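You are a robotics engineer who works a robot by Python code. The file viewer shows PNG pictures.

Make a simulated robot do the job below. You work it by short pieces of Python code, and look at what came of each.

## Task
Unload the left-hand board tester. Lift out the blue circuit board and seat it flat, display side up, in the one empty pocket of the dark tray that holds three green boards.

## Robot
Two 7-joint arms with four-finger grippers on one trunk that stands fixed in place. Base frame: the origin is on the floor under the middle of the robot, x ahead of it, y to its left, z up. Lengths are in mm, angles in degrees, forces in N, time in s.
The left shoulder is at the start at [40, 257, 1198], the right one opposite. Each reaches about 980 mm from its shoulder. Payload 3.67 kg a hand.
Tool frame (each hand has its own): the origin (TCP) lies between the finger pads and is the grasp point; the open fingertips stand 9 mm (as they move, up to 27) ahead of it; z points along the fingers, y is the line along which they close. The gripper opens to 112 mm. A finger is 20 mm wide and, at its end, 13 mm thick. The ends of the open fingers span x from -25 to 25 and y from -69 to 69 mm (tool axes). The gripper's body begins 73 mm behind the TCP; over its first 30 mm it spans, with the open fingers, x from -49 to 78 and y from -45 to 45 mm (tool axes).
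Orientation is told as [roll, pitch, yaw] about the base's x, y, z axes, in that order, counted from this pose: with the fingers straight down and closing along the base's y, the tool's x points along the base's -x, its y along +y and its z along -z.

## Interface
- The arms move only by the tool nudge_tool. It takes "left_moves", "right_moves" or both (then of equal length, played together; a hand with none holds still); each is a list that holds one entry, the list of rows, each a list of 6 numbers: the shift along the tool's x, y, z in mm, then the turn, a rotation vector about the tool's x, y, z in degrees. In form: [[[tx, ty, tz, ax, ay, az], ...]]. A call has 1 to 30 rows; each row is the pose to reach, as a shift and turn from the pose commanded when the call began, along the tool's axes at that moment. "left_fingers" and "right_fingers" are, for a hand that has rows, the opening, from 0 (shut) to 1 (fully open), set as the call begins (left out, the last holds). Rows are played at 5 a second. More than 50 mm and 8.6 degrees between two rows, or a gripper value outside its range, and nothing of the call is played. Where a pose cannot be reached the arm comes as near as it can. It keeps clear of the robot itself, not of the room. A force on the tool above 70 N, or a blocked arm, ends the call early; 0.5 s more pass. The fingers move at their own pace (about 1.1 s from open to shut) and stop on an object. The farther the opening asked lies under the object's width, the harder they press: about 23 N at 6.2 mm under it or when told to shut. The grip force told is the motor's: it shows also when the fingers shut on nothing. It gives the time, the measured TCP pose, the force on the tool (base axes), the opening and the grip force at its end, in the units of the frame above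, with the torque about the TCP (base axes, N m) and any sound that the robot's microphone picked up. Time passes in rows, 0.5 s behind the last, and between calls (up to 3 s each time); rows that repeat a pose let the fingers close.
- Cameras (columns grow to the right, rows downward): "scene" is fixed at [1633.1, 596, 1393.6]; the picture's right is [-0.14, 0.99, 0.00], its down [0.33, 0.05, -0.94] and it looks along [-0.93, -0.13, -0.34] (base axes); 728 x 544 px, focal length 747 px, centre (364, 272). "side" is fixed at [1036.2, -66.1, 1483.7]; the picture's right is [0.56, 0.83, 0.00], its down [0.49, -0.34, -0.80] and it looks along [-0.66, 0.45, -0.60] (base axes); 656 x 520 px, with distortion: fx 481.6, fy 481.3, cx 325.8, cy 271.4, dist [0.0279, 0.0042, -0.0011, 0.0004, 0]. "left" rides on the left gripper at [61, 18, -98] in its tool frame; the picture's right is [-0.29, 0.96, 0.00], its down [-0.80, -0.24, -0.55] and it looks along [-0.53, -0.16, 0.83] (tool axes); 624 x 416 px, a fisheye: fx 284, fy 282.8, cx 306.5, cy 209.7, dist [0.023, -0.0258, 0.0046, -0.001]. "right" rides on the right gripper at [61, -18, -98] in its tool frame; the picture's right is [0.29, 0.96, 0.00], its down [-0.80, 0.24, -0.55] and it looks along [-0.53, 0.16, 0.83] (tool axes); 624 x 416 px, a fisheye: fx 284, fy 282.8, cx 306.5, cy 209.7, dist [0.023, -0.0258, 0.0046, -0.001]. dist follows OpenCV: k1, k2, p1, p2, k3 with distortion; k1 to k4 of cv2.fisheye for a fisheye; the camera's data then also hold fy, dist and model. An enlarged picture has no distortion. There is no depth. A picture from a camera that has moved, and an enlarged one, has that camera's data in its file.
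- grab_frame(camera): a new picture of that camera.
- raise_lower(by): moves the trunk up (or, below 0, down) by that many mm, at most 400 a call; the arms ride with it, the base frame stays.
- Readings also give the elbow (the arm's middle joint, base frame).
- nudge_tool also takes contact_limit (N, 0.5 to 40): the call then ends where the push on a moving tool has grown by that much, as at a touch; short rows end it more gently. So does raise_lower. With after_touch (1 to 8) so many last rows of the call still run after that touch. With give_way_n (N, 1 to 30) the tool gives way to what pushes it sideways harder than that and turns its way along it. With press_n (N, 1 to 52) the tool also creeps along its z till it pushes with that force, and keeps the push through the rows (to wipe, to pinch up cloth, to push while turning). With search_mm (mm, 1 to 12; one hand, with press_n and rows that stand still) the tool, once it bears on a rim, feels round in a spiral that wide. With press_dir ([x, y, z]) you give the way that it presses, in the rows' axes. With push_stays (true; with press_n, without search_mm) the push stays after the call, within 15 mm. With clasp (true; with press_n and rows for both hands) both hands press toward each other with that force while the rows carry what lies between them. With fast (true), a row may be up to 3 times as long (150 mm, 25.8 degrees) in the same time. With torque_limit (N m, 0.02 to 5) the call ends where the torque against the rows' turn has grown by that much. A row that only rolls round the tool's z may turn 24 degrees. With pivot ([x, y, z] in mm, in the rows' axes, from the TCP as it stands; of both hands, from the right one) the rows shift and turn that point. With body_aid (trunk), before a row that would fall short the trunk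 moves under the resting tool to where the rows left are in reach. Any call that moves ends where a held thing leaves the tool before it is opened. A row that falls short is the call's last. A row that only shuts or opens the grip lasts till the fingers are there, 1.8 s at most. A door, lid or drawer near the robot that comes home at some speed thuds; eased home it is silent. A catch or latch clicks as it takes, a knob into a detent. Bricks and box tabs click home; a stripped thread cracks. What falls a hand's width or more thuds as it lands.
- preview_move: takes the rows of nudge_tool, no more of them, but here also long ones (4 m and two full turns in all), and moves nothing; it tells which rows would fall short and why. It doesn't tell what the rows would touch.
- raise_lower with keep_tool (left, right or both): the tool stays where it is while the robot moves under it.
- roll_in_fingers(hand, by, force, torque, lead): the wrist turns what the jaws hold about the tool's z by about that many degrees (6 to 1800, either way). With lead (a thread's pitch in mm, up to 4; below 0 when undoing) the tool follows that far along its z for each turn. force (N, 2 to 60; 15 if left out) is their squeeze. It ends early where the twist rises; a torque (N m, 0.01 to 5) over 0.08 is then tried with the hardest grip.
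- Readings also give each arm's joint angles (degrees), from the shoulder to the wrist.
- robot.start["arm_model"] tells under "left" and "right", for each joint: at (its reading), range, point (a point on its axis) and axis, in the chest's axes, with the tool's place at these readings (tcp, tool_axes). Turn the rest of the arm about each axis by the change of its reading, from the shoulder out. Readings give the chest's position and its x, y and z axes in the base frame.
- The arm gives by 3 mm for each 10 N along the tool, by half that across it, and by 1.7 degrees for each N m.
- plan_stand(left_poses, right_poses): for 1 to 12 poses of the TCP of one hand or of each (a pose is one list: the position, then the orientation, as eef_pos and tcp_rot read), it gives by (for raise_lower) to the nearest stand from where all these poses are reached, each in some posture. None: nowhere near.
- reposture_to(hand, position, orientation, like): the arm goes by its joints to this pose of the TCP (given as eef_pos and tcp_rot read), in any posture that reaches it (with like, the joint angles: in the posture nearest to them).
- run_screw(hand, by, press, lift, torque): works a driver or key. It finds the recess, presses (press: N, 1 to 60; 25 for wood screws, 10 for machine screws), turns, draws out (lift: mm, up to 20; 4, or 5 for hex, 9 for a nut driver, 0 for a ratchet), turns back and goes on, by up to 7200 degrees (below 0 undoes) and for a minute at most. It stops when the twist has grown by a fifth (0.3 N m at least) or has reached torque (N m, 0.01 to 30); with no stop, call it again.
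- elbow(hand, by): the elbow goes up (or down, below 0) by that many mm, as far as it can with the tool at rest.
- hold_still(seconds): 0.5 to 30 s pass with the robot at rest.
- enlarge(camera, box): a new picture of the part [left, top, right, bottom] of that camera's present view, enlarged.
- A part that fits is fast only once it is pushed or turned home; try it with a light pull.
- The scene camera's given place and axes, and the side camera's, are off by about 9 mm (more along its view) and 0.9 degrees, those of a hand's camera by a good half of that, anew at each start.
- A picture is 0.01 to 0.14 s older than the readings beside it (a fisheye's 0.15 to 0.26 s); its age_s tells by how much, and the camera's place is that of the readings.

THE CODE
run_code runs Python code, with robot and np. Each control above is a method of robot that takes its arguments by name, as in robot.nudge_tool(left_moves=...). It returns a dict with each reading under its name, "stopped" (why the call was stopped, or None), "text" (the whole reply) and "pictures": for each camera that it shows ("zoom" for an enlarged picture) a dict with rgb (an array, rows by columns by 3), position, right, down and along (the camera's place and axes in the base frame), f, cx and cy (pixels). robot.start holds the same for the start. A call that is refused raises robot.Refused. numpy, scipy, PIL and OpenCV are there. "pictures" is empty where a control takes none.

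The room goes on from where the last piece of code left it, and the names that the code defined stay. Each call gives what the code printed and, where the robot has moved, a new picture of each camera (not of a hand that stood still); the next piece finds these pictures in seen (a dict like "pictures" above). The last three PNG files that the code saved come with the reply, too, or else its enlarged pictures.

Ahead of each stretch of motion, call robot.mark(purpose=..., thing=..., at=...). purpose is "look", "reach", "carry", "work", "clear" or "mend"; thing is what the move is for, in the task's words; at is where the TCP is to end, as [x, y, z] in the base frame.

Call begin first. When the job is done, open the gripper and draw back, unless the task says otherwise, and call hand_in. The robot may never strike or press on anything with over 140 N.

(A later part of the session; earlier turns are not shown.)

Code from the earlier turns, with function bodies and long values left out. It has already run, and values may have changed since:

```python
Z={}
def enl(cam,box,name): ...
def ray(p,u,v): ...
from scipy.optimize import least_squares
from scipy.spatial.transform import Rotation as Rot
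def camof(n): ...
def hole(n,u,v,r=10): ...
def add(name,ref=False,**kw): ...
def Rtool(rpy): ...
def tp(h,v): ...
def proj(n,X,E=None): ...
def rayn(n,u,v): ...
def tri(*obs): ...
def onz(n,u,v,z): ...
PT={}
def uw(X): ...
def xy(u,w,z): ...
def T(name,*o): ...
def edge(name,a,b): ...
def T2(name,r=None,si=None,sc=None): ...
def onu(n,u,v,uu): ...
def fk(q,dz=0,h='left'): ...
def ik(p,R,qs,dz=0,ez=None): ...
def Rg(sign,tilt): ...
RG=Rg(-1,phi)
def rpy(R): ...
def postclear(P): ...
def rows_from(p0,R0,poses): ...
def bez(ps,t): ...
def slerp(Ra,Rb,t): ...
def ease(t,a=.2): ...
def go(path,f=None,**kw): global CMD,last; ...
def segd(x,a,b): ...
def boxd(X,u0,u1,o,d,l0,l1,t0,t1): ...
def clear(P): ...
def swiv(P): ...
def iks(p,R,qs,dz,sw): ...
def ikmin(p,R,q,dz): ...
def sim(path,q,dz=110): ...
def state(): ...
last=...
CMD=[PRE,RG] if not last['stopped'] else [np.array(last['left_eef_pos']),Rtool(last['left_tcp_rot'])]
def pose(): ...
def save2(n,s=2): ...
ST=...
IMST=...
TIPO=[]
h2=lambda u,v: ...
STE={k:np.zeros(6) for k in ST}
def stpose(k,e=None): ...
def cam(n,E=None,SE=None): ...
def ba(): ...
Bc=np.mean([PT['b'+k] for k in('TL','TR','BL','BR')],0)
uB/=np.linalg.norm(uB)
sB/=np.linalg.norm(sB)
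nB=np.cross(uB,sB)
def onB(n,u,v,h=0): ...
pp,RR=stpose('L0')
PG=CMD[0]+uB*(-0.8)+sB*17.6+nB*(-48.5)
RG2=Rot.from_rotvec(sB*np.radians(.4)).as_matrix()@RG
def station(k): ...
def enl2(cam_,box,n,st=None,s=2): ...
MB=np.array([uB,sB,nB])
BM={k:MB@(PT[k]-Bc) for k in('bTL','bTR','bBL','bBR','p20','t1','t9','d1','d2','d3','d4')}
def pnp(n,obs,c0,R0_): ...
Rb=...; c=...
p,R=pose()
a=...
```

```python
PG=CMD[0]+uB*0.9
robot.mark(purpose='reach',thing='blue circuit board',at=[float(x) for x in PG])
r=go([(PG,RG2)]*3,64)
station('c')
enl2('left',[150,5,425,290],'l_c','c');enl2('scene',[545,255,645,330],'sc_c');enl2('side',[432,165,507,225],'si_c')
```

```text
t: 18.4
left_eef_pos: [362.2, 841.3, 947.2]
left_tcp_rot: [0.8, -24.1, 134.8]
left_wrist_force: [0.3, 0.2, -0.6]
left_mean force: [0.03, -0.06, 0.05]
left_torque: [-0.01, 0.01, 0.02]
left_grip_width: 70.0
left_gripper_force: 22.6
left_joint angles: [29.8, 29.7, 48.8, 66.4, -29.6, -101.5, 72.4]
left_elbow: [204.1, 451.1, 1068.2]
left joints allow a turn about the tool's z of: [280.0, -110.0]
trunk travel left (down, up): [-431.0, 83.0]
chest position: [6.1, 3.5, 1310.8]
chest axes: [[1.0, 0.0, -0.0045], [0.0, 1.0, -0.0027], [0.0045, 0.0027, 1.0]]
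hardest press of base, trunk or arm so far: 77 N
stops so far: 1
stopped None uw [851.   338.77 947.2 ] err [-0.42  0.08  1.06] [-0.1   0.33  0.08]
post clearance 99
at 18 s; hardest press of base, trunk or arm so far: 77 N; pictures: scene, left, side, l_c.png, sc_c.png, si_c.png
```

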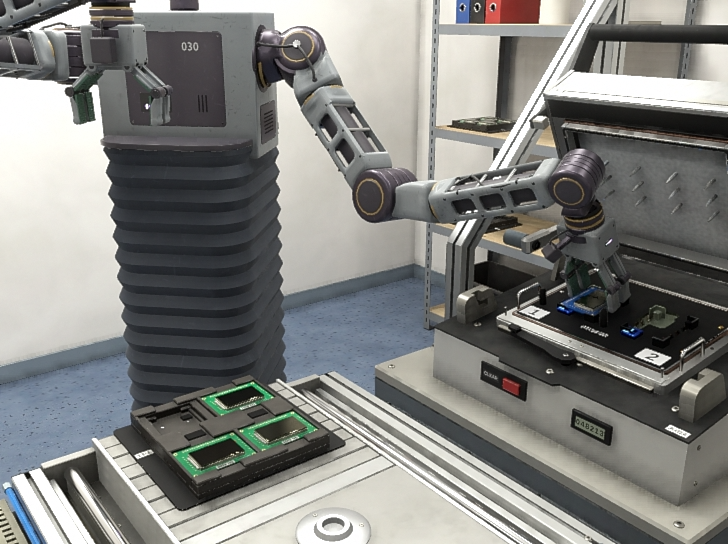

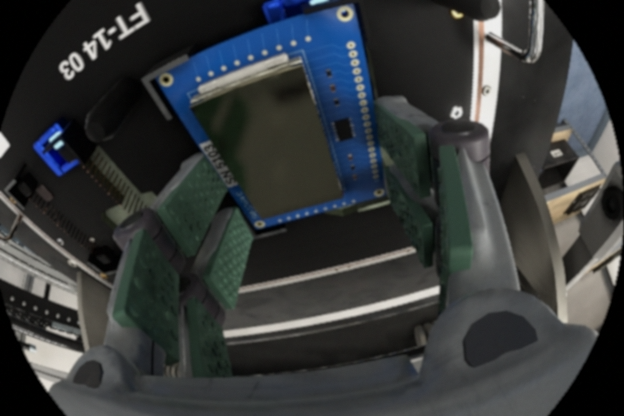

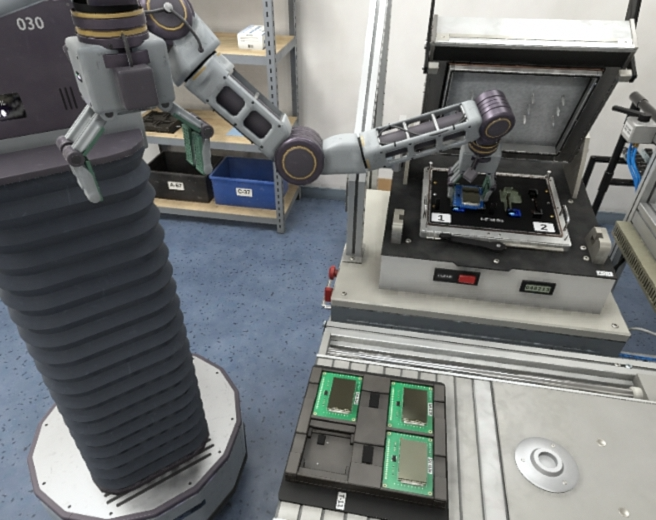

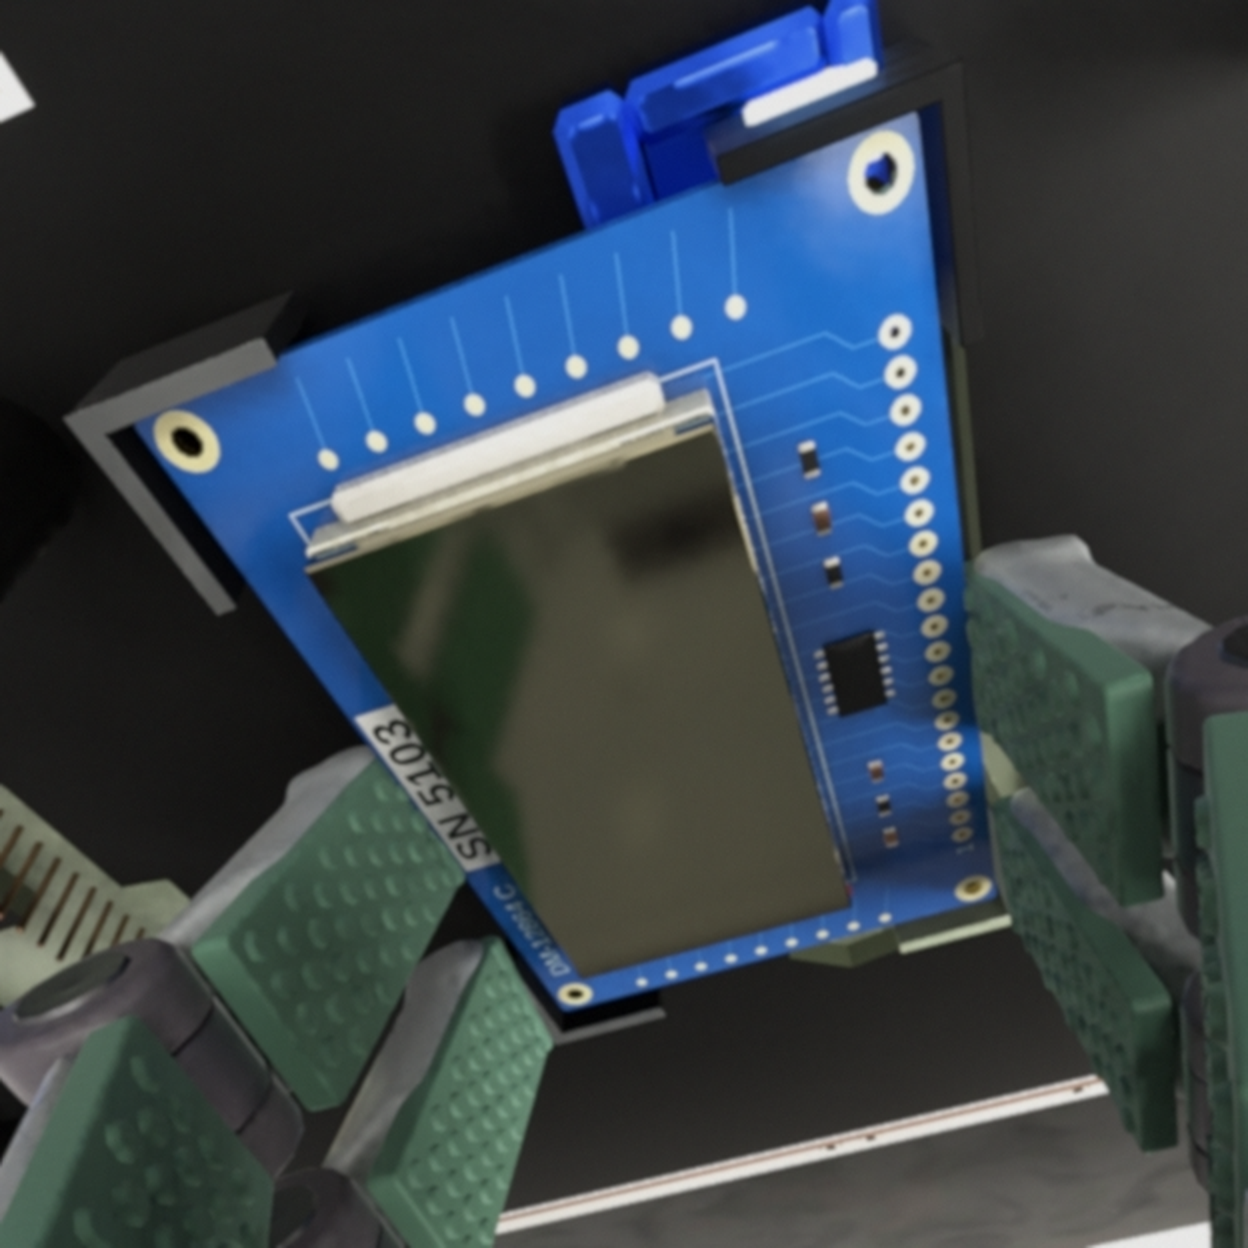

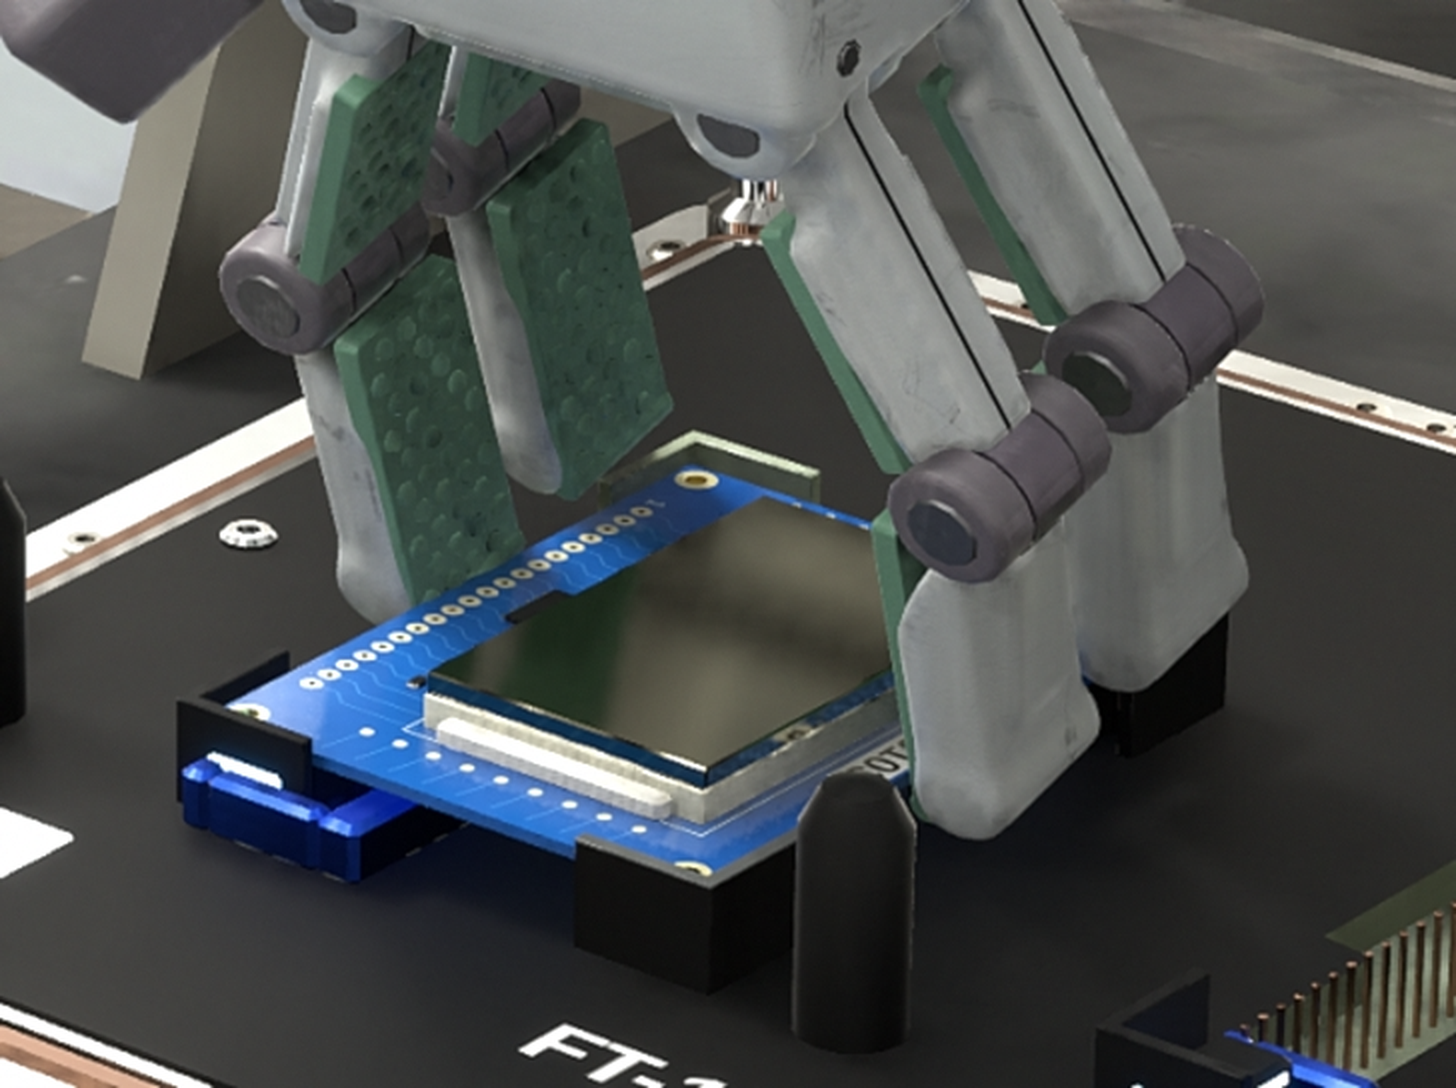

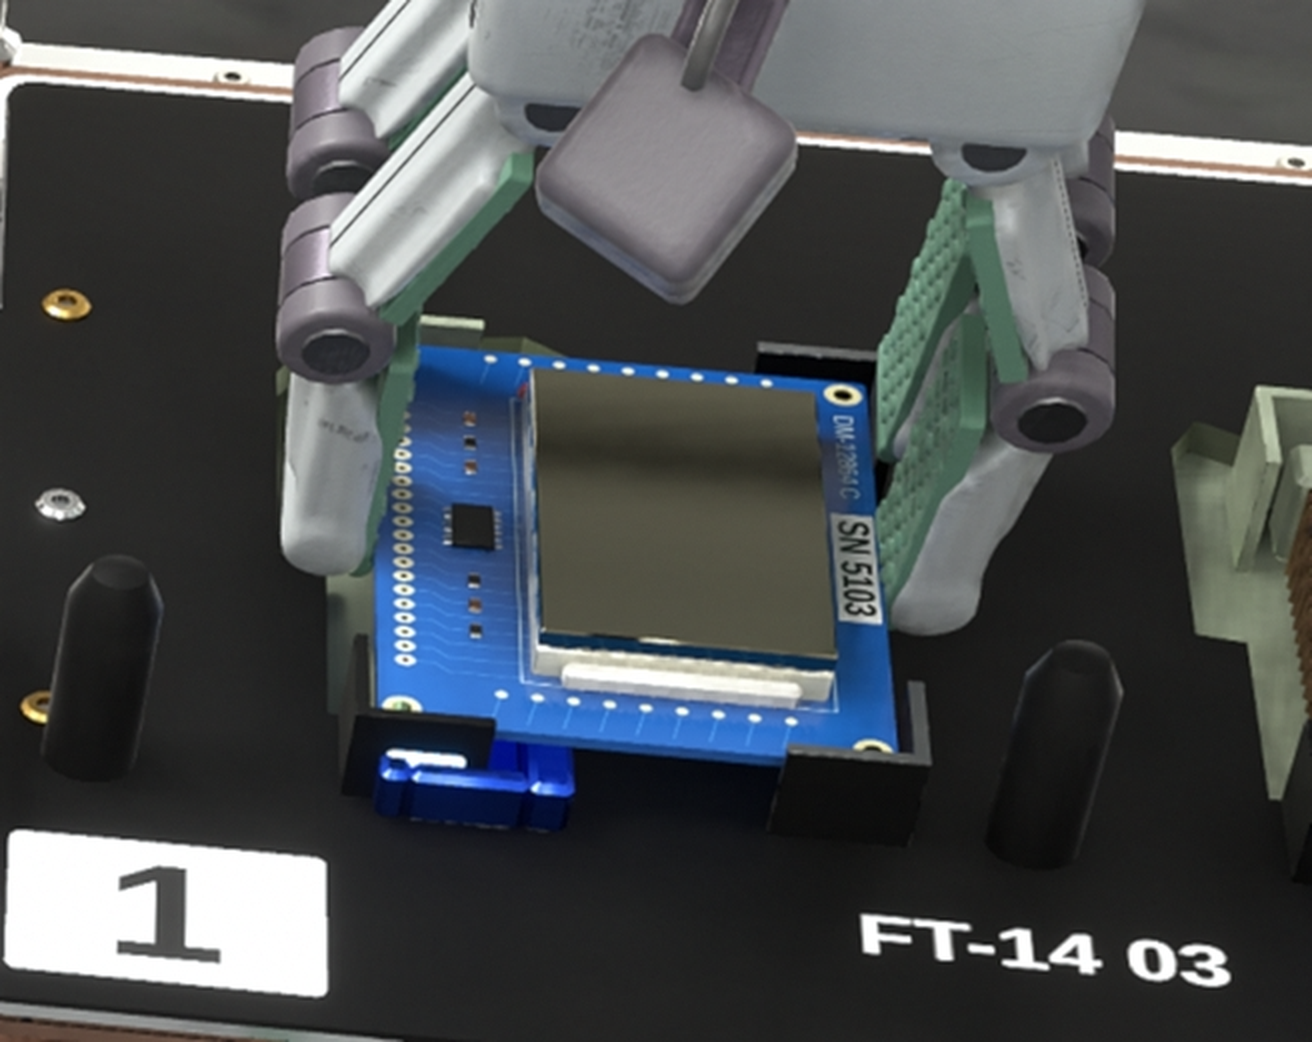

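```python
cobs={'bTL':h2(972,888),'bTR':h2(575,994),'bBR':h2(187,441),'bBL':h2(881,172),'p20':h2(895,331),'t1':h2(735,307),'t9':h2(328,460)}
c,Rb=pnp('l_c',cobs,Bc,MB.T);p,R=pose();print('board in tool',R.T@(c-p),Rot.from_matrix(R.T@Rb).as_euler('xyz',degrees=True))
BT=(R.T@(c-p),R.T@Rb)
UP=PG+nB*12-RG2[:,2]*26
lift=[(PG+nB*3,RG2),(PG+nB*8,RG2),(PG+nB*12-RG2[:,2]*2,RG2),(PG+nB*12-RG2[:,2]*14,RG2),(UP,RG2)]
sim(lift,state())
robot.mark(purpose='carry',thing='blue circuit board',at=[float(x) for x in UP])
r=go(lift,contact_limit=10);q=state()
station('u')
enl2('left',[150,5,425,290],'l_u','u',1);enl2('scene',[530,220,660,330],'sc_u',None,1)
```

```text
pnp rms 0.45
board in tool [17.9  -0.82 20.38] [163.34   0.36 -90.36]
swivel -95.36342206690396 (27, 'pins')
[851. 338. 949.] [  31.   30.   48.   65.  -30. -101.   73.] -95 1068 (31, 'pins')
[852. 338. 954.] [  31.   30.   48.   65.  -30. -102.   73.] -95 1069 (29, 'pins')
[852. 336. 960.] [  31.   30.   48.   66.  -30. -102.   72.] -95 1070 (28, 'pins')
[852. 331. 971.] [  32.   30.   47.   67.  -30. -104.   72.] -96 1072 (28, 'pins')
[852. 327. 982.] [  32.   30.   46.   68.  -31. -105.   72.] -96 1074 (27, 'pins')
t: 20.5
left_eef_pos: [370.5, 833.3, 981.4]
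left_tcp_rot: [0.8, -24.1, 134.8]
left_wrist_force: [0.6, -1.2, -1.4]
left_torque: [0.04, -0.02, -0.01]
left_grip_width: 70.0
left_gripper_force: 21.9
left_joint angles: [31.7, 29.9, 47.1, 69.3, -30.6, -105.6, 71.3]
left_elbow: [211.6, 451.6, 1076.6]
left joints allow a turn about the tool's z of: [280.0, -110.0]
trunk travel left (down, up): [-431.0, 83.0]
chest position: [6.2, 3.4, 1310.8]
chest axes: [[1.0, 0.0, -0.0045], [0.0, 1.0, -0.0026], [0.0045, 0.0026, 1.0]]
hardest press of base, trunk or arm so far: 77 N
stops so far: 1
stopped None uw [851.22 327.25 981.4 ] err [-0.54  0.68 -0.36] [-0.1   0.33  0.08]
post clearance 115
swivel -95.62624965820397 (22, 'pins')
at 21 s; hardest press of base, trunk or arm so far: 77 N; pictures: scene, left, side, l_u.png, sc_u.png
```

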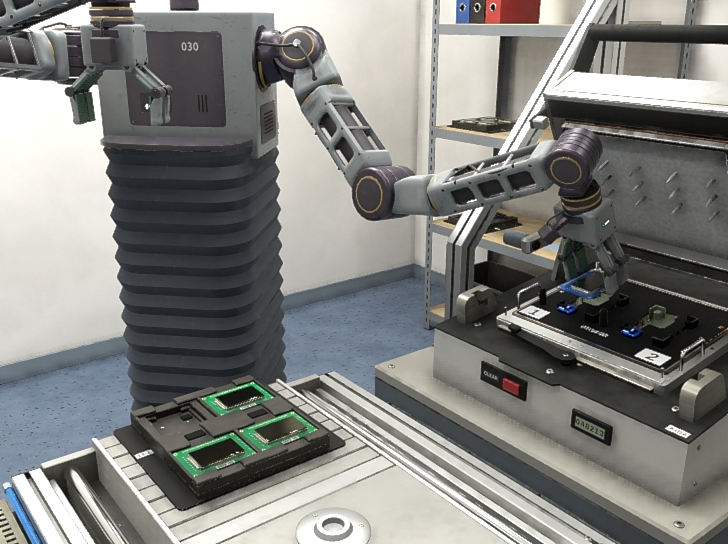

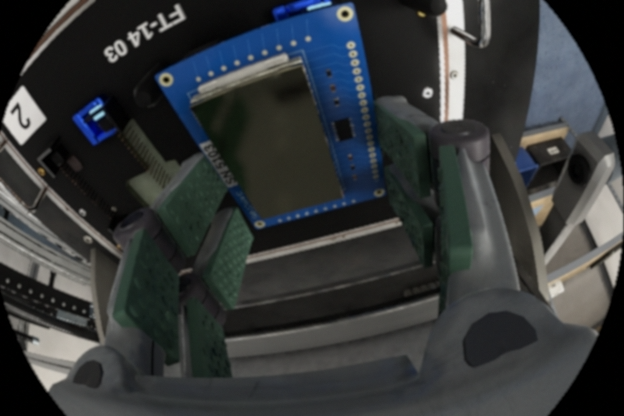

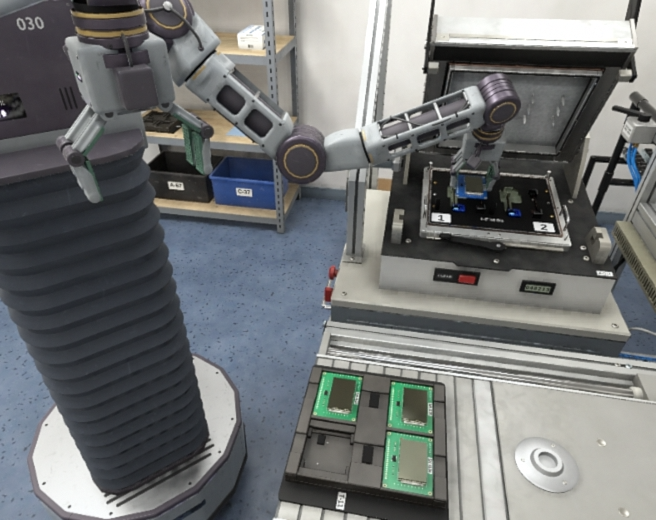

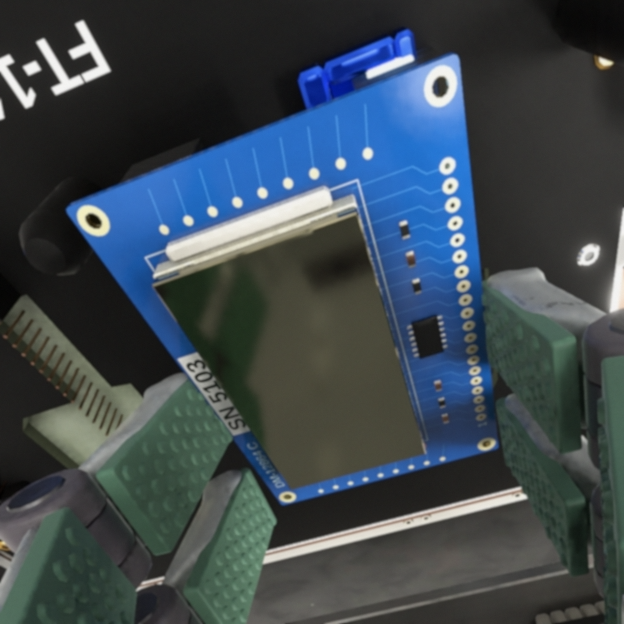

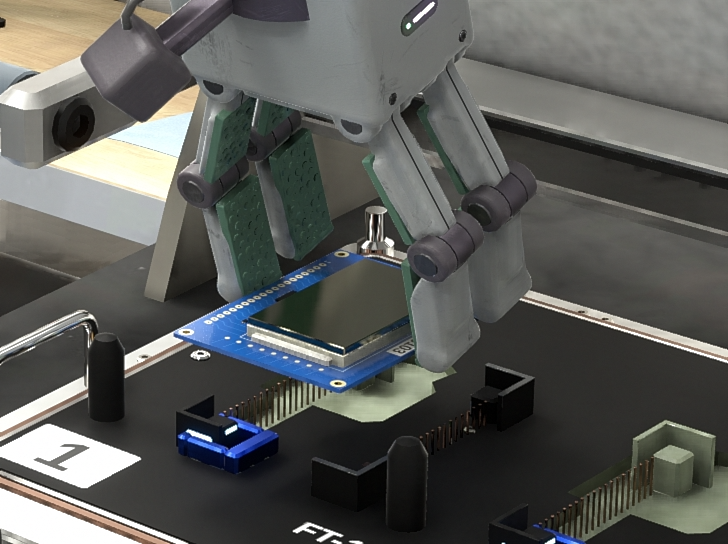

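```python
g1=np.mean([PT['g1'+k] for k in('TL','TR','BL','BR')],0);g3=np.mean([PT['g3'+k] for k in('TL','TR','BL','BR')],0);g4=np.mean([PT['g4'+k] for k in('TL','TR','BL','BR')],0)
Pc=g1+g4-g3;print(uw(Pc))
RBt=Rot.from_euler('z',45.15,degrees=True).as_matrix()
RP=RBt@BT[1].T;print(rpy(RP))
HOV=Pc+[0,0,28]-RP@BT[0]
N=22
carry=[(bez([UP,xy(850,200,1030),xy(760,-60,1010),HOV+[0,0,110],HOV],ease(i/N,.25)),slerp(RG2,RP,ease((i-3)/(N-6)))) for i in range(1,N+1)]
qq=q.copy()
rp=np.array(last['right_eef_pos']);RH=[rp+[0,y,z] for y in(-70,0,70) for z in(0,40)]+[rp+[0,0,z] for z in (100,160,222)]
for p,R in carry:
    qq=ikmin(p,R,qq,113);P_=fk(qq,113)[2]
    print(uw(p).round(),qq.round(),P_[3].round(),clear(P_),'right hand',round(min(segd(x,P_[i],P_[i+1]) for x in RH for i in(2,3,4))))
print(robot.preview_move(left_moves=[rows_from(*CMD,carry+[(HOV-[0,0,28],RP)])])['text'])
```

```text
[ 623.4  -351.25  822.07]
[  0.47 -16.66 134.78]
[852. 324. 983.] [  33.   30.   46.   68.  -31. -105.   72.] [ 216.  453. 1076.] (29, 'pins') right hand 437
[851. 315. 986.] [  33.   29.   46.   68.  -31. -105.   72.] [ 219.  450. 1076.] (36, 'pins') right hand 435
[850. 300. 990.] [  33.   28.   45.   69.  -32. -107.   73.] [ 224.  444. 1075.] (50, 'pins') right hand 431
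[847. 276. 996.] [  34.   27.   43.   71.  -32. -108.   74.] [ 230.  435. 1073.] (72, 'pins') right hand 424
[ 841.  243. 1001.] [  35.   24.   41.   73.  -33. -111.   76.] [ 239.  420. 1069.] (103, 'pins') right hand 414
[ 831.  200. 1006.] [  36.   21.   39.   76.  -35. -113.   78.] [ 249.  400. 1065.] (132, 'slant') right hand 401
[ 818.  152. 1008.] [  37.   16.   37.   78.  -37. -115.   80.] [ 261.  373. 1062.] (160, 'slant') right hand 378
[ 803.  101. 1008.] [  40.    9.   37.   80.  -43. -115.   81.] [ 280.  333. 1063.] (202, 'slant') right hand 336
[ 785.   48. 1007.] [  42.    3.   37.   81.  -48. -115.   83.] [ 293.  293. 1067.] (244, 'slant') right hand 295
[ 766.   -5. 1004.] [  43.   -3.   36.   81.  -51. -115.   86.] [ 300.  258. 1072.] (282, 'slant') right hand 256
[745. -58. 998.] [  44.   -8.   35.   80.  -53. -115.   91.] [ 304.  228. 1078.] (312, 'slant') right hand 221
[ 725. -110.  992.] [  45.  -12.   33.   77.  -54. -115.   96.] [ 305.  203. 1084.] (339, 'slant') right hand 189
[ 704. -160.  983.] [  46.  -15.   32.   74.  -54. -114.  102.] [ 307.  181. 1093.] (362, 'slant') right hand 161
[ 684. -207.  972.] [  47.  -18.   31.   70.  -54. -112.  108.] [ 309.  163. 1102.] (381, 'slant') right hand 140
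[ 665. -248.  959.] [  49.  -20.   31.   64.  -53. -110.  113.] [ 311.  150. 1111.] (396, 'slant') right hand 127
[ 649. -284.  944.] [  51.  -22.   31.   59.  -53. -108.  118.] [ 315.  143. 1121.] (403, 'slant') right hand 122
[ 637. -311.  926.] [  52.  -22.   32.   53.  -52. -105.  123.] [ 319.  141. 1128.] (406, 'slant') right hand 124
[ 629. -328.  910.] [  53.  -22.   32.   48.  -51. -103.  126.] [ 323.  142. 1133.] (406, 'slant') right hand 128
[ 625. -336.  895.] [  54.  -21.   33.   44.  -51. -101.  129.] [ 326.  146. 1136.] (405, 'slant') right hand 133
[ 623. -339.  884.] [ 54. -21.  33.  41. -50. -99. 130.] [ 328.  149. 1137.] (404, 'slant') right hand 137
[ 623. -340.  877.] [ 54. -20.  33.  40. -50. -98. 131.] [ 329.  151. 1137.] (403, 'slant') right hand 140
[ 623. -340.  875.] [ 54. -20.  33.  39. -50. -98. 131.] [ 329.  152. 1137.] (402, 'slant') right hand 141
every row is in reach
at 21 s; hardest press of base, trunk or arm so far: 77 N; pictures: scene, side
```

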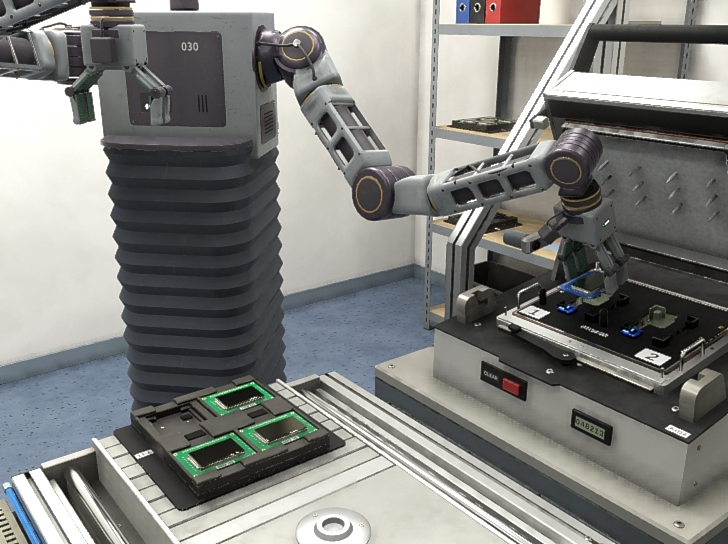

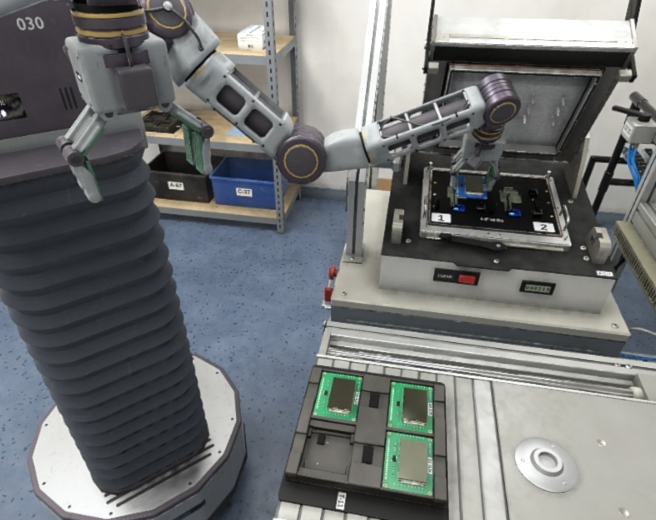

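```python
carry=[(bez([UP,xy(852,200,1010),xy(800,-40,900),HOV+[0,0,60],HOV],ease(i/N,.25)),slerp(RG2,RP,ease((i-2)/7))) for i in range(1,N+1)]
qq=q.copy()
for p,R in carry:
    qq=ikmin(p,R,qq,113);P_=fk(qq,113)[2]
    print(uw(p).round(),qq.round(),P_[3].round(),clear(P_),'right hand',round(min(segd(x,P_[i],P_[i+1]) for x in RH for i in(2,3,4))))
print(robot.preview_move(left_moves=[rows_from(*CMD,carry+[(HOV-[0,0,28],RP)])])['text'])
T('rail',('sc_t',509,88),('si_t',153,5))
```

```text
[852. 324. 982.] [  33.   30.   46.   68.  -31. -105.   72.] [ 216.  453. 1076.] (29, 'pins') right hand 437
[852. 315. 984.] [  33.   29.   46.   68.  -31. -105.   73.] [ 219.  450. 1076.] (37, 'pins') right hand 435
[851. 300. 985.] [  33.   28.   45.   69.  -31. -106.   73.] [ 223.  444. 1075.] (49, 'pins') right hand 431
[849. 277. 986.] [  34.   27.   44.   70.  -31. -107.   74.] [ 230.  435. 1073.] (66, 'pins') right hand 424
[845. 245. 984.] [  35.   24.   43.   71.  -32. -109.   76.] [ 239.  421. 1070.] (93, 'pins') right hand 414
[838. 203. 980.] [  36.   21.   42.   73.  -32. -110.   78.] [ 248.  400. 1065.] (127, 'slant') right hand 401
[828. 156. 973.] [  37.   16.   40.   75.  -33. -111.   81.] [ 257.  376. 1060.] (148, 'slant') right hand 386
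[815. 107. 965.] [  37.   12.   38.   76.  -34. -112.   84.] [ 265.  350. 1055.] (174, 'slant') right hand 364
[799.  55. 956.] [  37.    8.   36.   77.  -35. -112.   88.] [ 271.  322. 1052.] (203, 'slant') right hand 337
[781.   2. 948.] [  38.    3.   33.   77.  -36. -112.   93.] [ 277.  294. 1052.] (235, 'slant') right hand 307
[761. -51. 940.] [  39.   -1.   31.   75.  -38. -112.   98.] [ 282.  267. 1054.] (265, 'slant') right hand 275
[ 739. -103.  932.] [  40.   -5.   29.   73.  -39. -111.  103.] [ 287.  241. 1059.] (292, 'slant') right hand 243
[ 717. -154.  925.] [  41.   -9.   27.   70.  -40. -111.  108.] [ 292.  218. 1067.] (317, 'slant') right hand 213
[ 695. -201.  919.] [  43.  -12.   25.   66.  -41. -110.  113.] [ 297.  198. 1077.] (339, 'slant') right hand 188
[ 674. -244.  913.] [  45.  -14.   24.   61.  -42. -108.  118.] [ 304.  183. 1088.] (358, 'slant') right hand 169
[ 655. -281.  906.] [  47.  -16.   24.   55.  -42. -106.  123.] [ 310.  171. 1101.] (373, 'slant') right hand 156
[ 640. -309.  899.] [  49.  -17.   24.   50.  -42. -105.  127.] [ 317.  165. 1113.] (385, 'slant') right hand 149
[ 630. -327.  892.] [  51.  -18.   24.   45.  -42. -103.  130.] [ 322.  162. 1121.] (391, 'slant') right hand 146
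[ 625. -336.  885.] [  52.  -18.   24.   42.  -42. -101.  132.] [ 326.  162. 1126.] (392, 'slant') right hand 145
[ 623. -339.  880.] [  53.  -18.   24.   40.  -42. -101.  132.] [ 327.  163. 1128.] (393, 'slant') right hand 146
[ 623. -340.  876.] [  53.  -17.   24.   39.  -41. -100.  133.] [ 328.  164. 1129.] (392, 'slant') right hand 148
[ 623. -340.  875.] [  53.  -17.   24.   39.  -41. -100.  133.] [ 328.  165. 1129.] (392, 'slant') right hand 148
every row is in reach
rail [ 564.33 -143.07  797.69] [1.9, 1.9]
at 21 s; hardest press of base, trunk or arm so far: 77 N; pictures: scene, side
```

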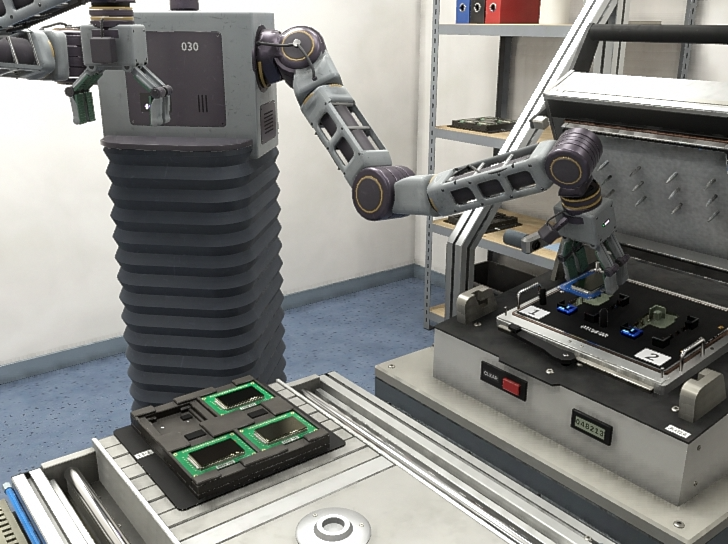

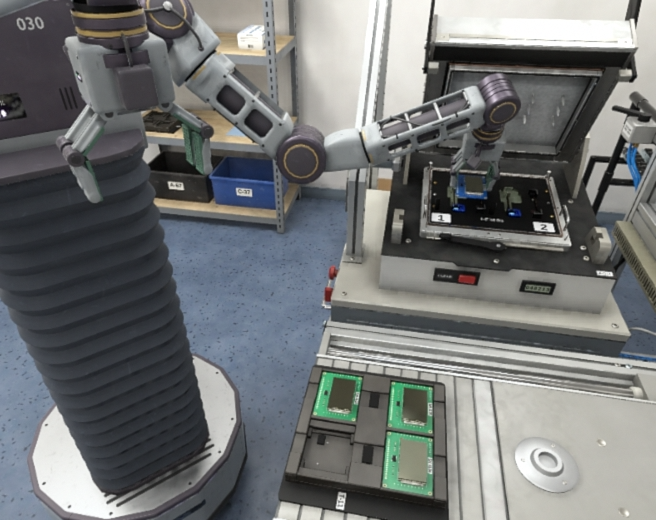

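```python
N=28
carry=[(bez([UP,xy(850,200,1020),xy(800,-40,900),HOV+[0,0,60],HOV],ease(i/N,.25)),slerp(RG2,RP,ease((i-3)/9))) for i in range(1,N+1)]
robot.mark(purpose='carry',thing='blue circuit board',at=[float(x) for x in HOV])
r=go(carry);q=state()
station('h')
enl2('left',[150,5,425,290],'l_h','h');enl2('scene',[120,360,270,472],'sc_h');enl2('side',[280,370,430,500],'si_h')
```

```text
t: 27.1
left_eef_pos: [680.0, 200.6, 874.6]
left_tcp_rot: [0.5, -16.9, 134.8]
left_wrist_force: [0.0, -0.1, -0.7]
left_torque: [0.04, 0.01, -0.03]
left_grip_width: 70.0
left_gripper_force: 23.4
left_joint angles: [50.9, -17.8, 22.6, 43.1, -40.5, -101.4, 132.2]
left_elbow: [320.1, 159.8, 1122.7]
left joints allow a turn about the tool's z of: [320.0, -30.0]
trunk travel left (down, up): [-431.0, 83.0]
chest position: [6.9, 0.6, 1310.0]
chest axes: [[1.0, 0.0, -0.0056], [0.0, 1.0, -0.0002], [0.0056, 0.0002, 1.0]]
hardest press of base, trunk or arm so far: 77 N
stops so far: 1
stopped None uw [ 622.68 -338.99  874.6 ] err [-0.12  0.96 -0.14] [0.24 0.03 0.03]
post clearance 434
swivel -119.98864200716932 (391, 'slant')
at 27 s; hardest press of base, trunk or arm so far: 77 N; pictures: scene, left, side, l_h.png, sc_h.png, si_h.png
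```

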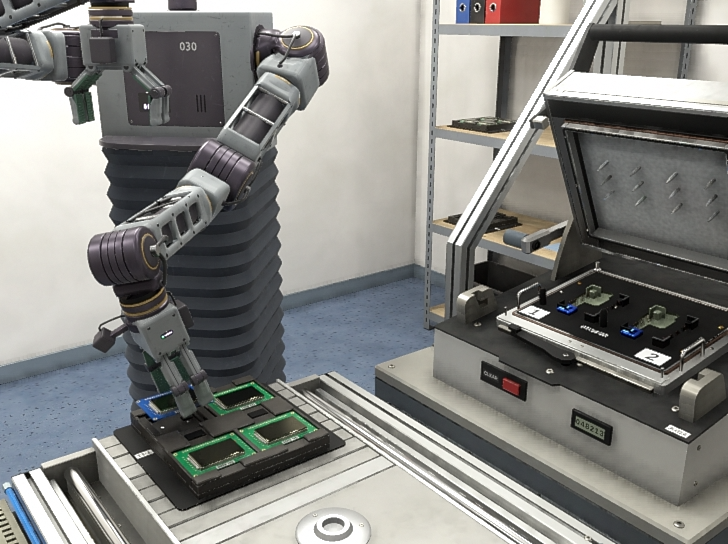

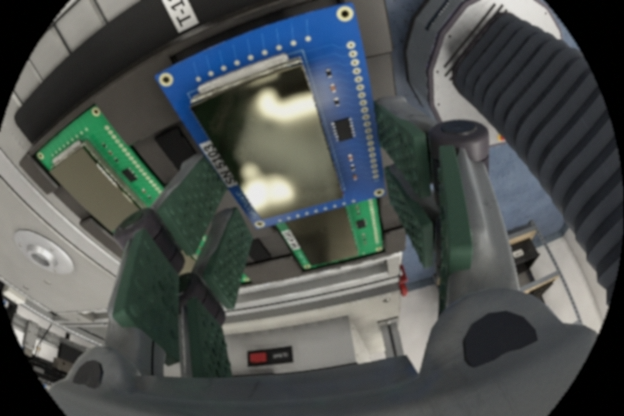

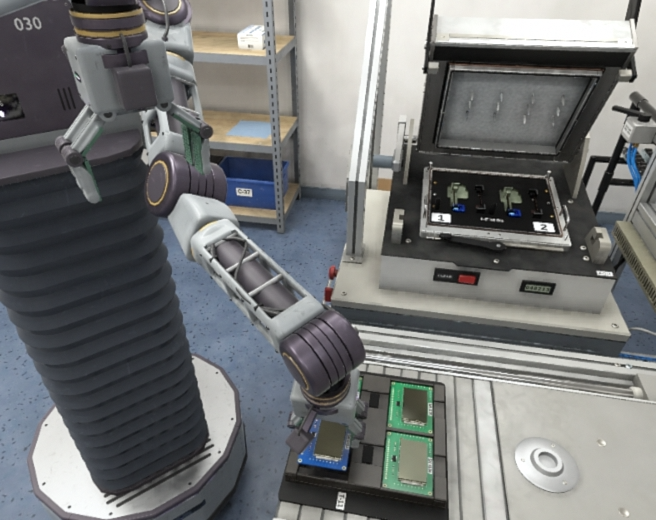

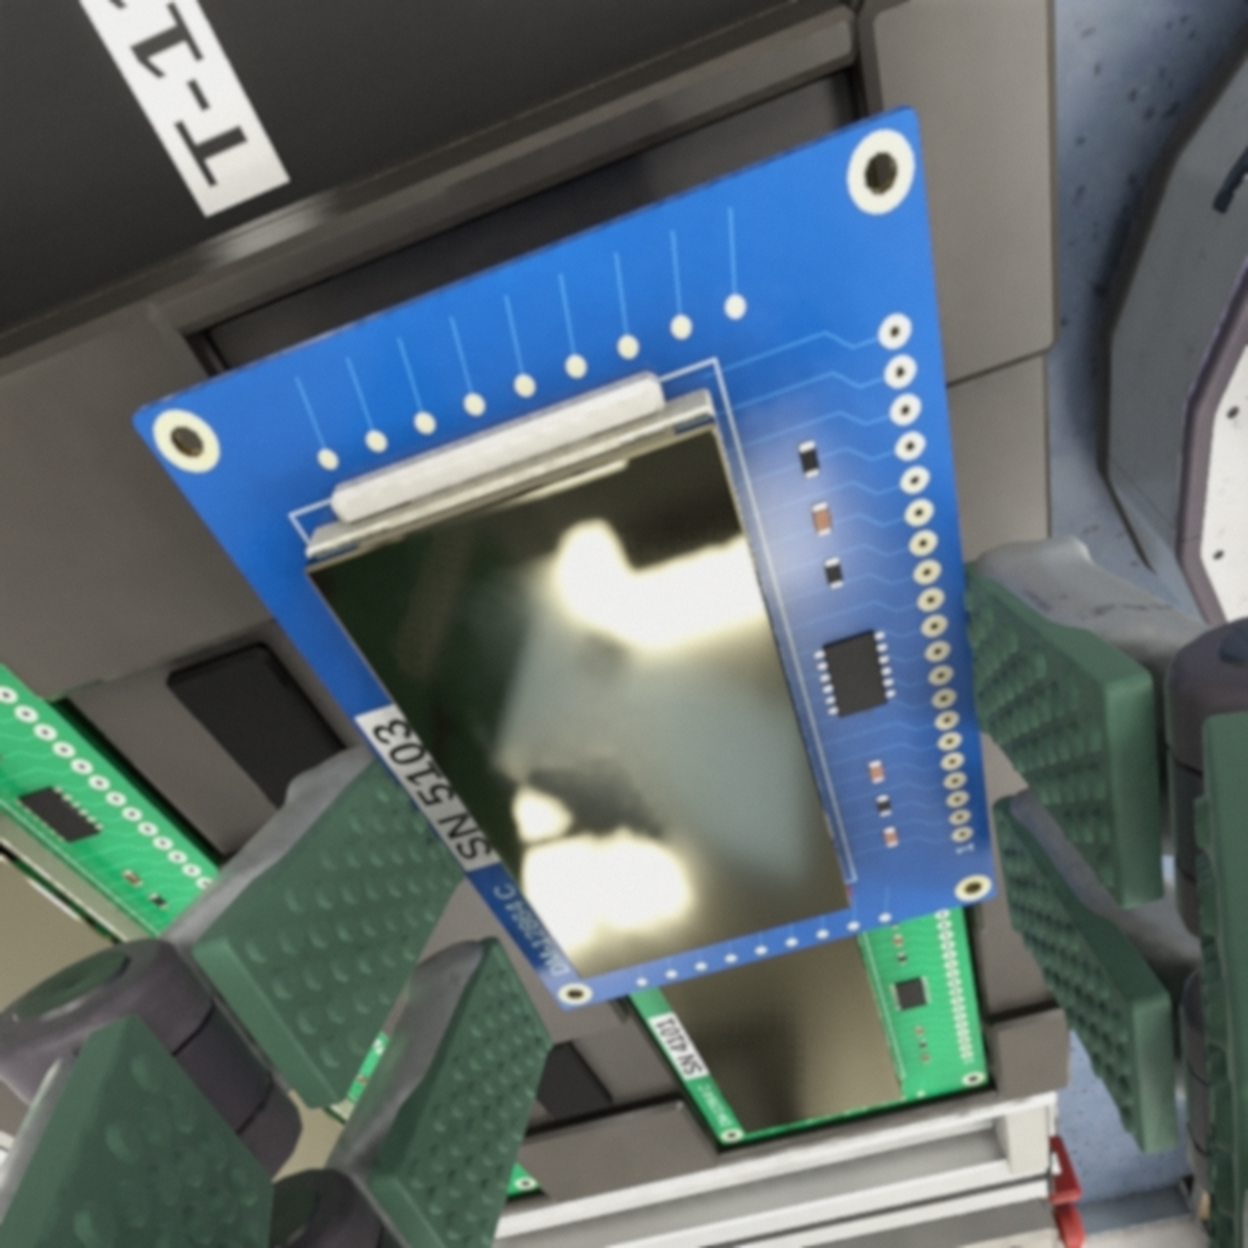

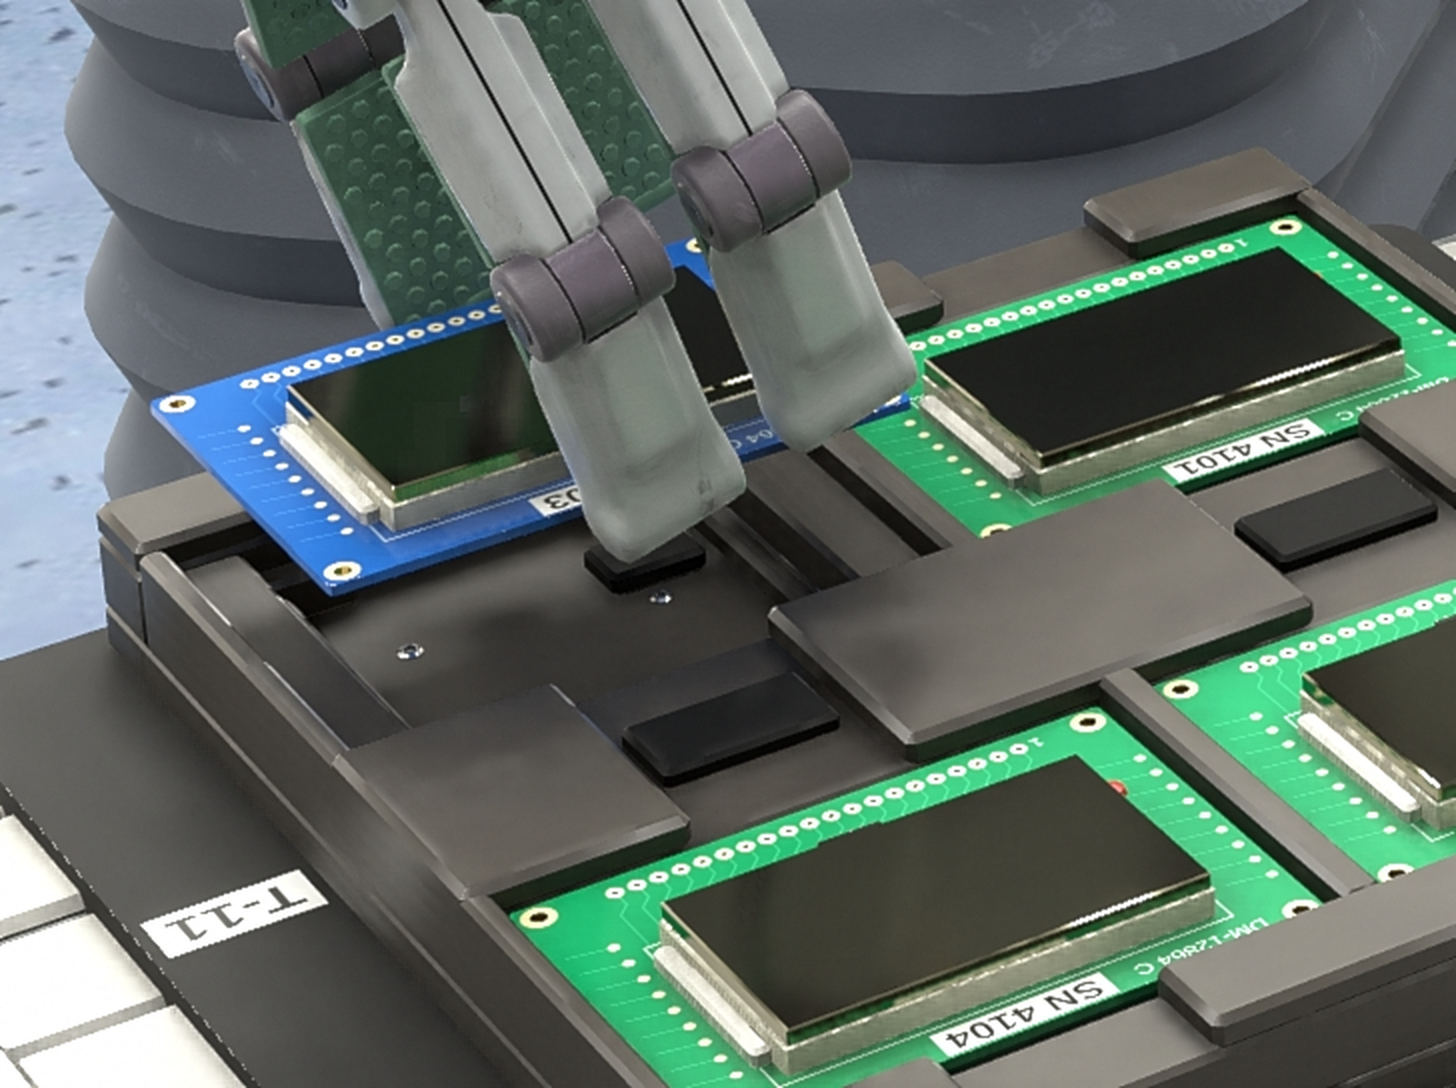

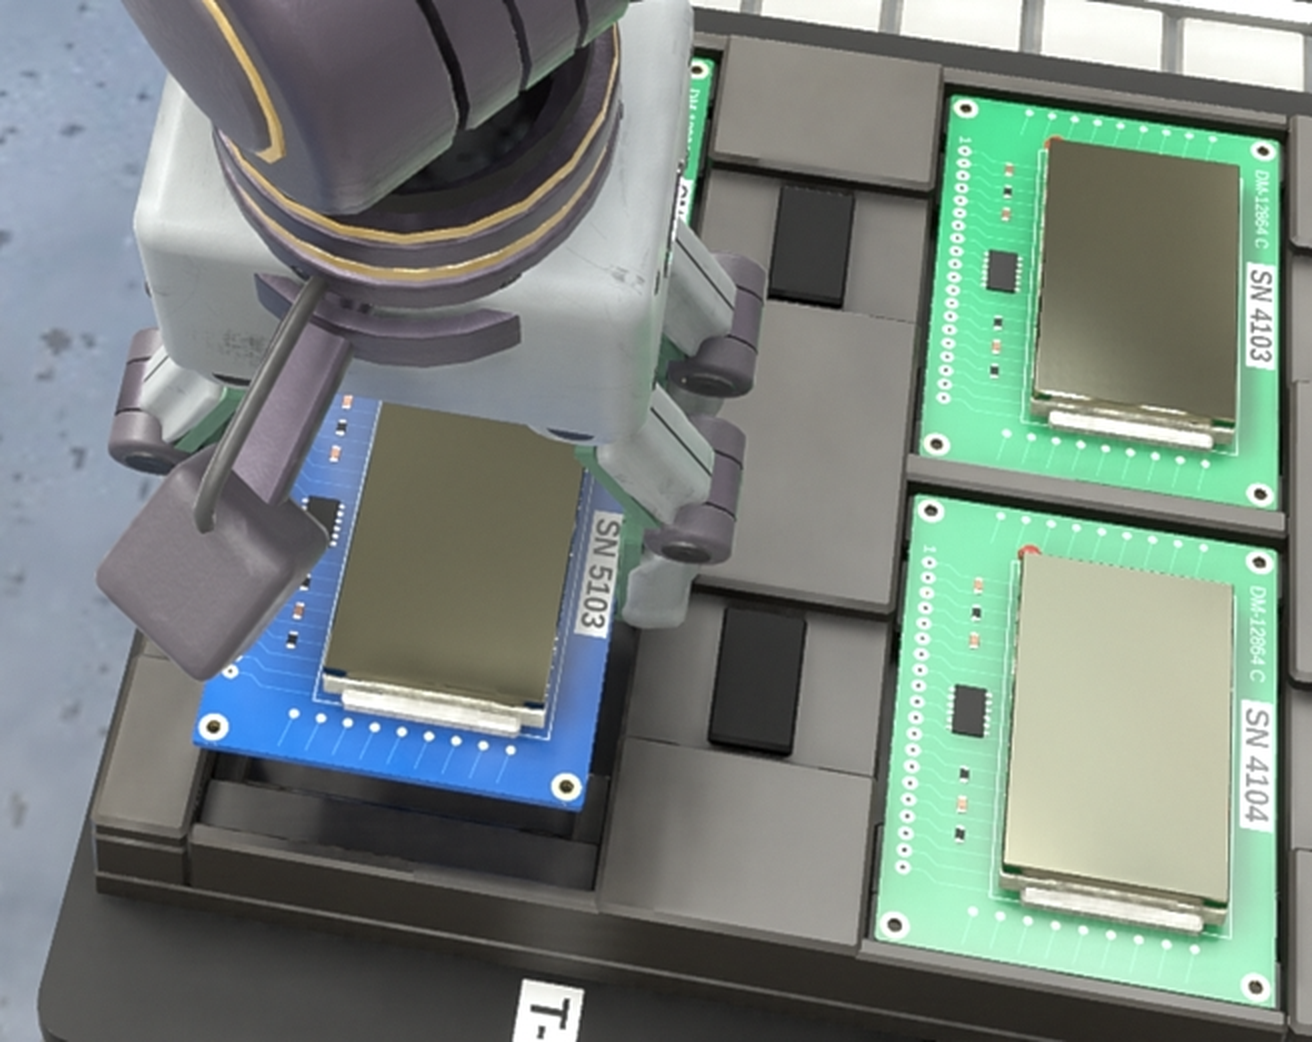

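```python
def TT(name,a,b,sa='sc_h',sb='si_h'): return T(name,(sa,*hole(sa,*h2(*a),12)),(sb,*hole(sb,*h2(*b),12)))
bl=TT('blue BL',(176,404),(213,727));br=TT('blue BR',(342,571),(566,786))
TT('g4BL',(539,917),(894,925));TT('g4TL',(1087,722),(931,511));TT('g3BL',(1180,689),(936,444))
for k in('g4BL','g4TL','g3BL','g1BL','g1BR','g1TL','g1TR'): print(k,uw(PT[k]))
T2('L cap front, inner corner at recess',si=(213,530),sc=(402,340))
T2('L cap back, inner corner at recess',si=(284,243),sc=(697,245))
T2('M cap front inner at recess',si=(918,652),sc=(686,618))
T2('M cap back inner at recess',si=(963,353),sc=(995,511))
T2('divider left front top',si=(360,26),sc=(957,181))
T2('front wall left top',si=(171,800),sc=(155,438))
T2('recess floor',si=(292,272),sc=(697,281))
def pnpm(obs,c0,R0_):
    def r(x):
        R=Rot.from_rotvec(x[3:]).as_matrix()@R0_
        return np.concatenate([proj(n,x[:3]+R@BM[k])-np.array(uv) for n,k,uv in obs])
    s=least_squares(r,[*c0,0,0,0],x_scale=[1,1,1,.01,.01,.01]);print('rms',np.sqrt(np.mean(s.fun**2)).round(2),'centre',uw(s.x[:3]),'rot',uw(np.degrees(s.x[3:])))
    return s.x[:3],Rot.from_rotvec(s.x[3:]).as_matrix()@R0_
pnpm([('sc_h','bBL',h2(176,404)),('sc_h','bBR',h2(342,571)),('sc_h','bTL',h2(700,245)),('sc_h','bTR',h2(888,399)),('sc_h','t1',h2(244,428)),('sc_h','t9',h2(347,531)),('sc_h','p20',h2(250,383)),
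      ('si_h','bBL',h2(213,727)),('si_h','bBR',h2(566,786)),('si_h','t1',h2(293,714)),('si_h','t9',h2(511,750)),('si_h','p20',h2(230,671))],Pc+[0,0,28],RBt)
c,Rb=pnpm([('l_h',k,uv) for k,uv in cobs.items()],Pc+[0,0,28],RBt)
for k in ('g1TL','g1TR','g3TL'): print(k,proj('l_h',PT[k])*2)
enl2('left',[25,90,175,230],'l_h2','h',2)
for k in ('g4BL','g4BR'): print(k,proj('l_h2',PT[k])*2)
```

```text
blue BL [ 590.7  -396.1   850.66] [0.1, 0.1]
blue BR [ 654.31 -396.12  850.55] [0.0, 0.0]
g4BL [ 714.   -394.49  821.68] [0.1, 0.1]
g4TL [ 713.75 -307.67  821.69] [0.0, 0.0]
g3BL [ 713.81 -292.21  821.8 ] [0.0, 0.0]
g4BL [ 714.04 -394.55  821.75]
g4TL [ 713.75 -307.7   821.66]
g3BL [ 713.72 -292.18  821.67]
g1BL [ 591.47 -292.49  822.14]
g1BR [ 655.04 -292.32  821.86]
g1TL [ 591.17 -205.64  822.04]
g1TR [ 654.76 -205.49  821.9 ]
L cap front, inner corner at recess [ 585.04 -369.31  825.89] [0.1, 0.1]
L cap back, inner corner at recess [ 585.   -333.13  826.26] [0.1, 0.1]
M cap front inner at recess [ 661.96 -369.09  825.38] [0.2, 0.2]
M cap back inner at recess [ 661.84 -332.44  825.72] [0.2, 0.2]
divider left front top [ 587.23 -301.7   825.04] [0.3, 0.3]
front wall left top [ 587.44 -399.76  824.59] [0.1, 0.1]
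recess floor [ 586.01 -333.92  822.23] [0.1, 0.1]
rms 0.55 centre [ 622.48 -352.73  850.48] rot [-0.13  0.24  0.14]
rms 0.45 centre [ 622.1  -351.36  850.24] rot [ 0.03 -0.11 -0.02]
g1TL [ 972.52 1076.74]
g1TR [ 729.54 1132.92]
g3TL [ 521.92 1180.61]
g4BL [759.66 471.79]
g4BR [329.69 644.71]
at 27 s; hardest press of base, trunk or arm so far: 77 N; pictures: l_h2.png
```

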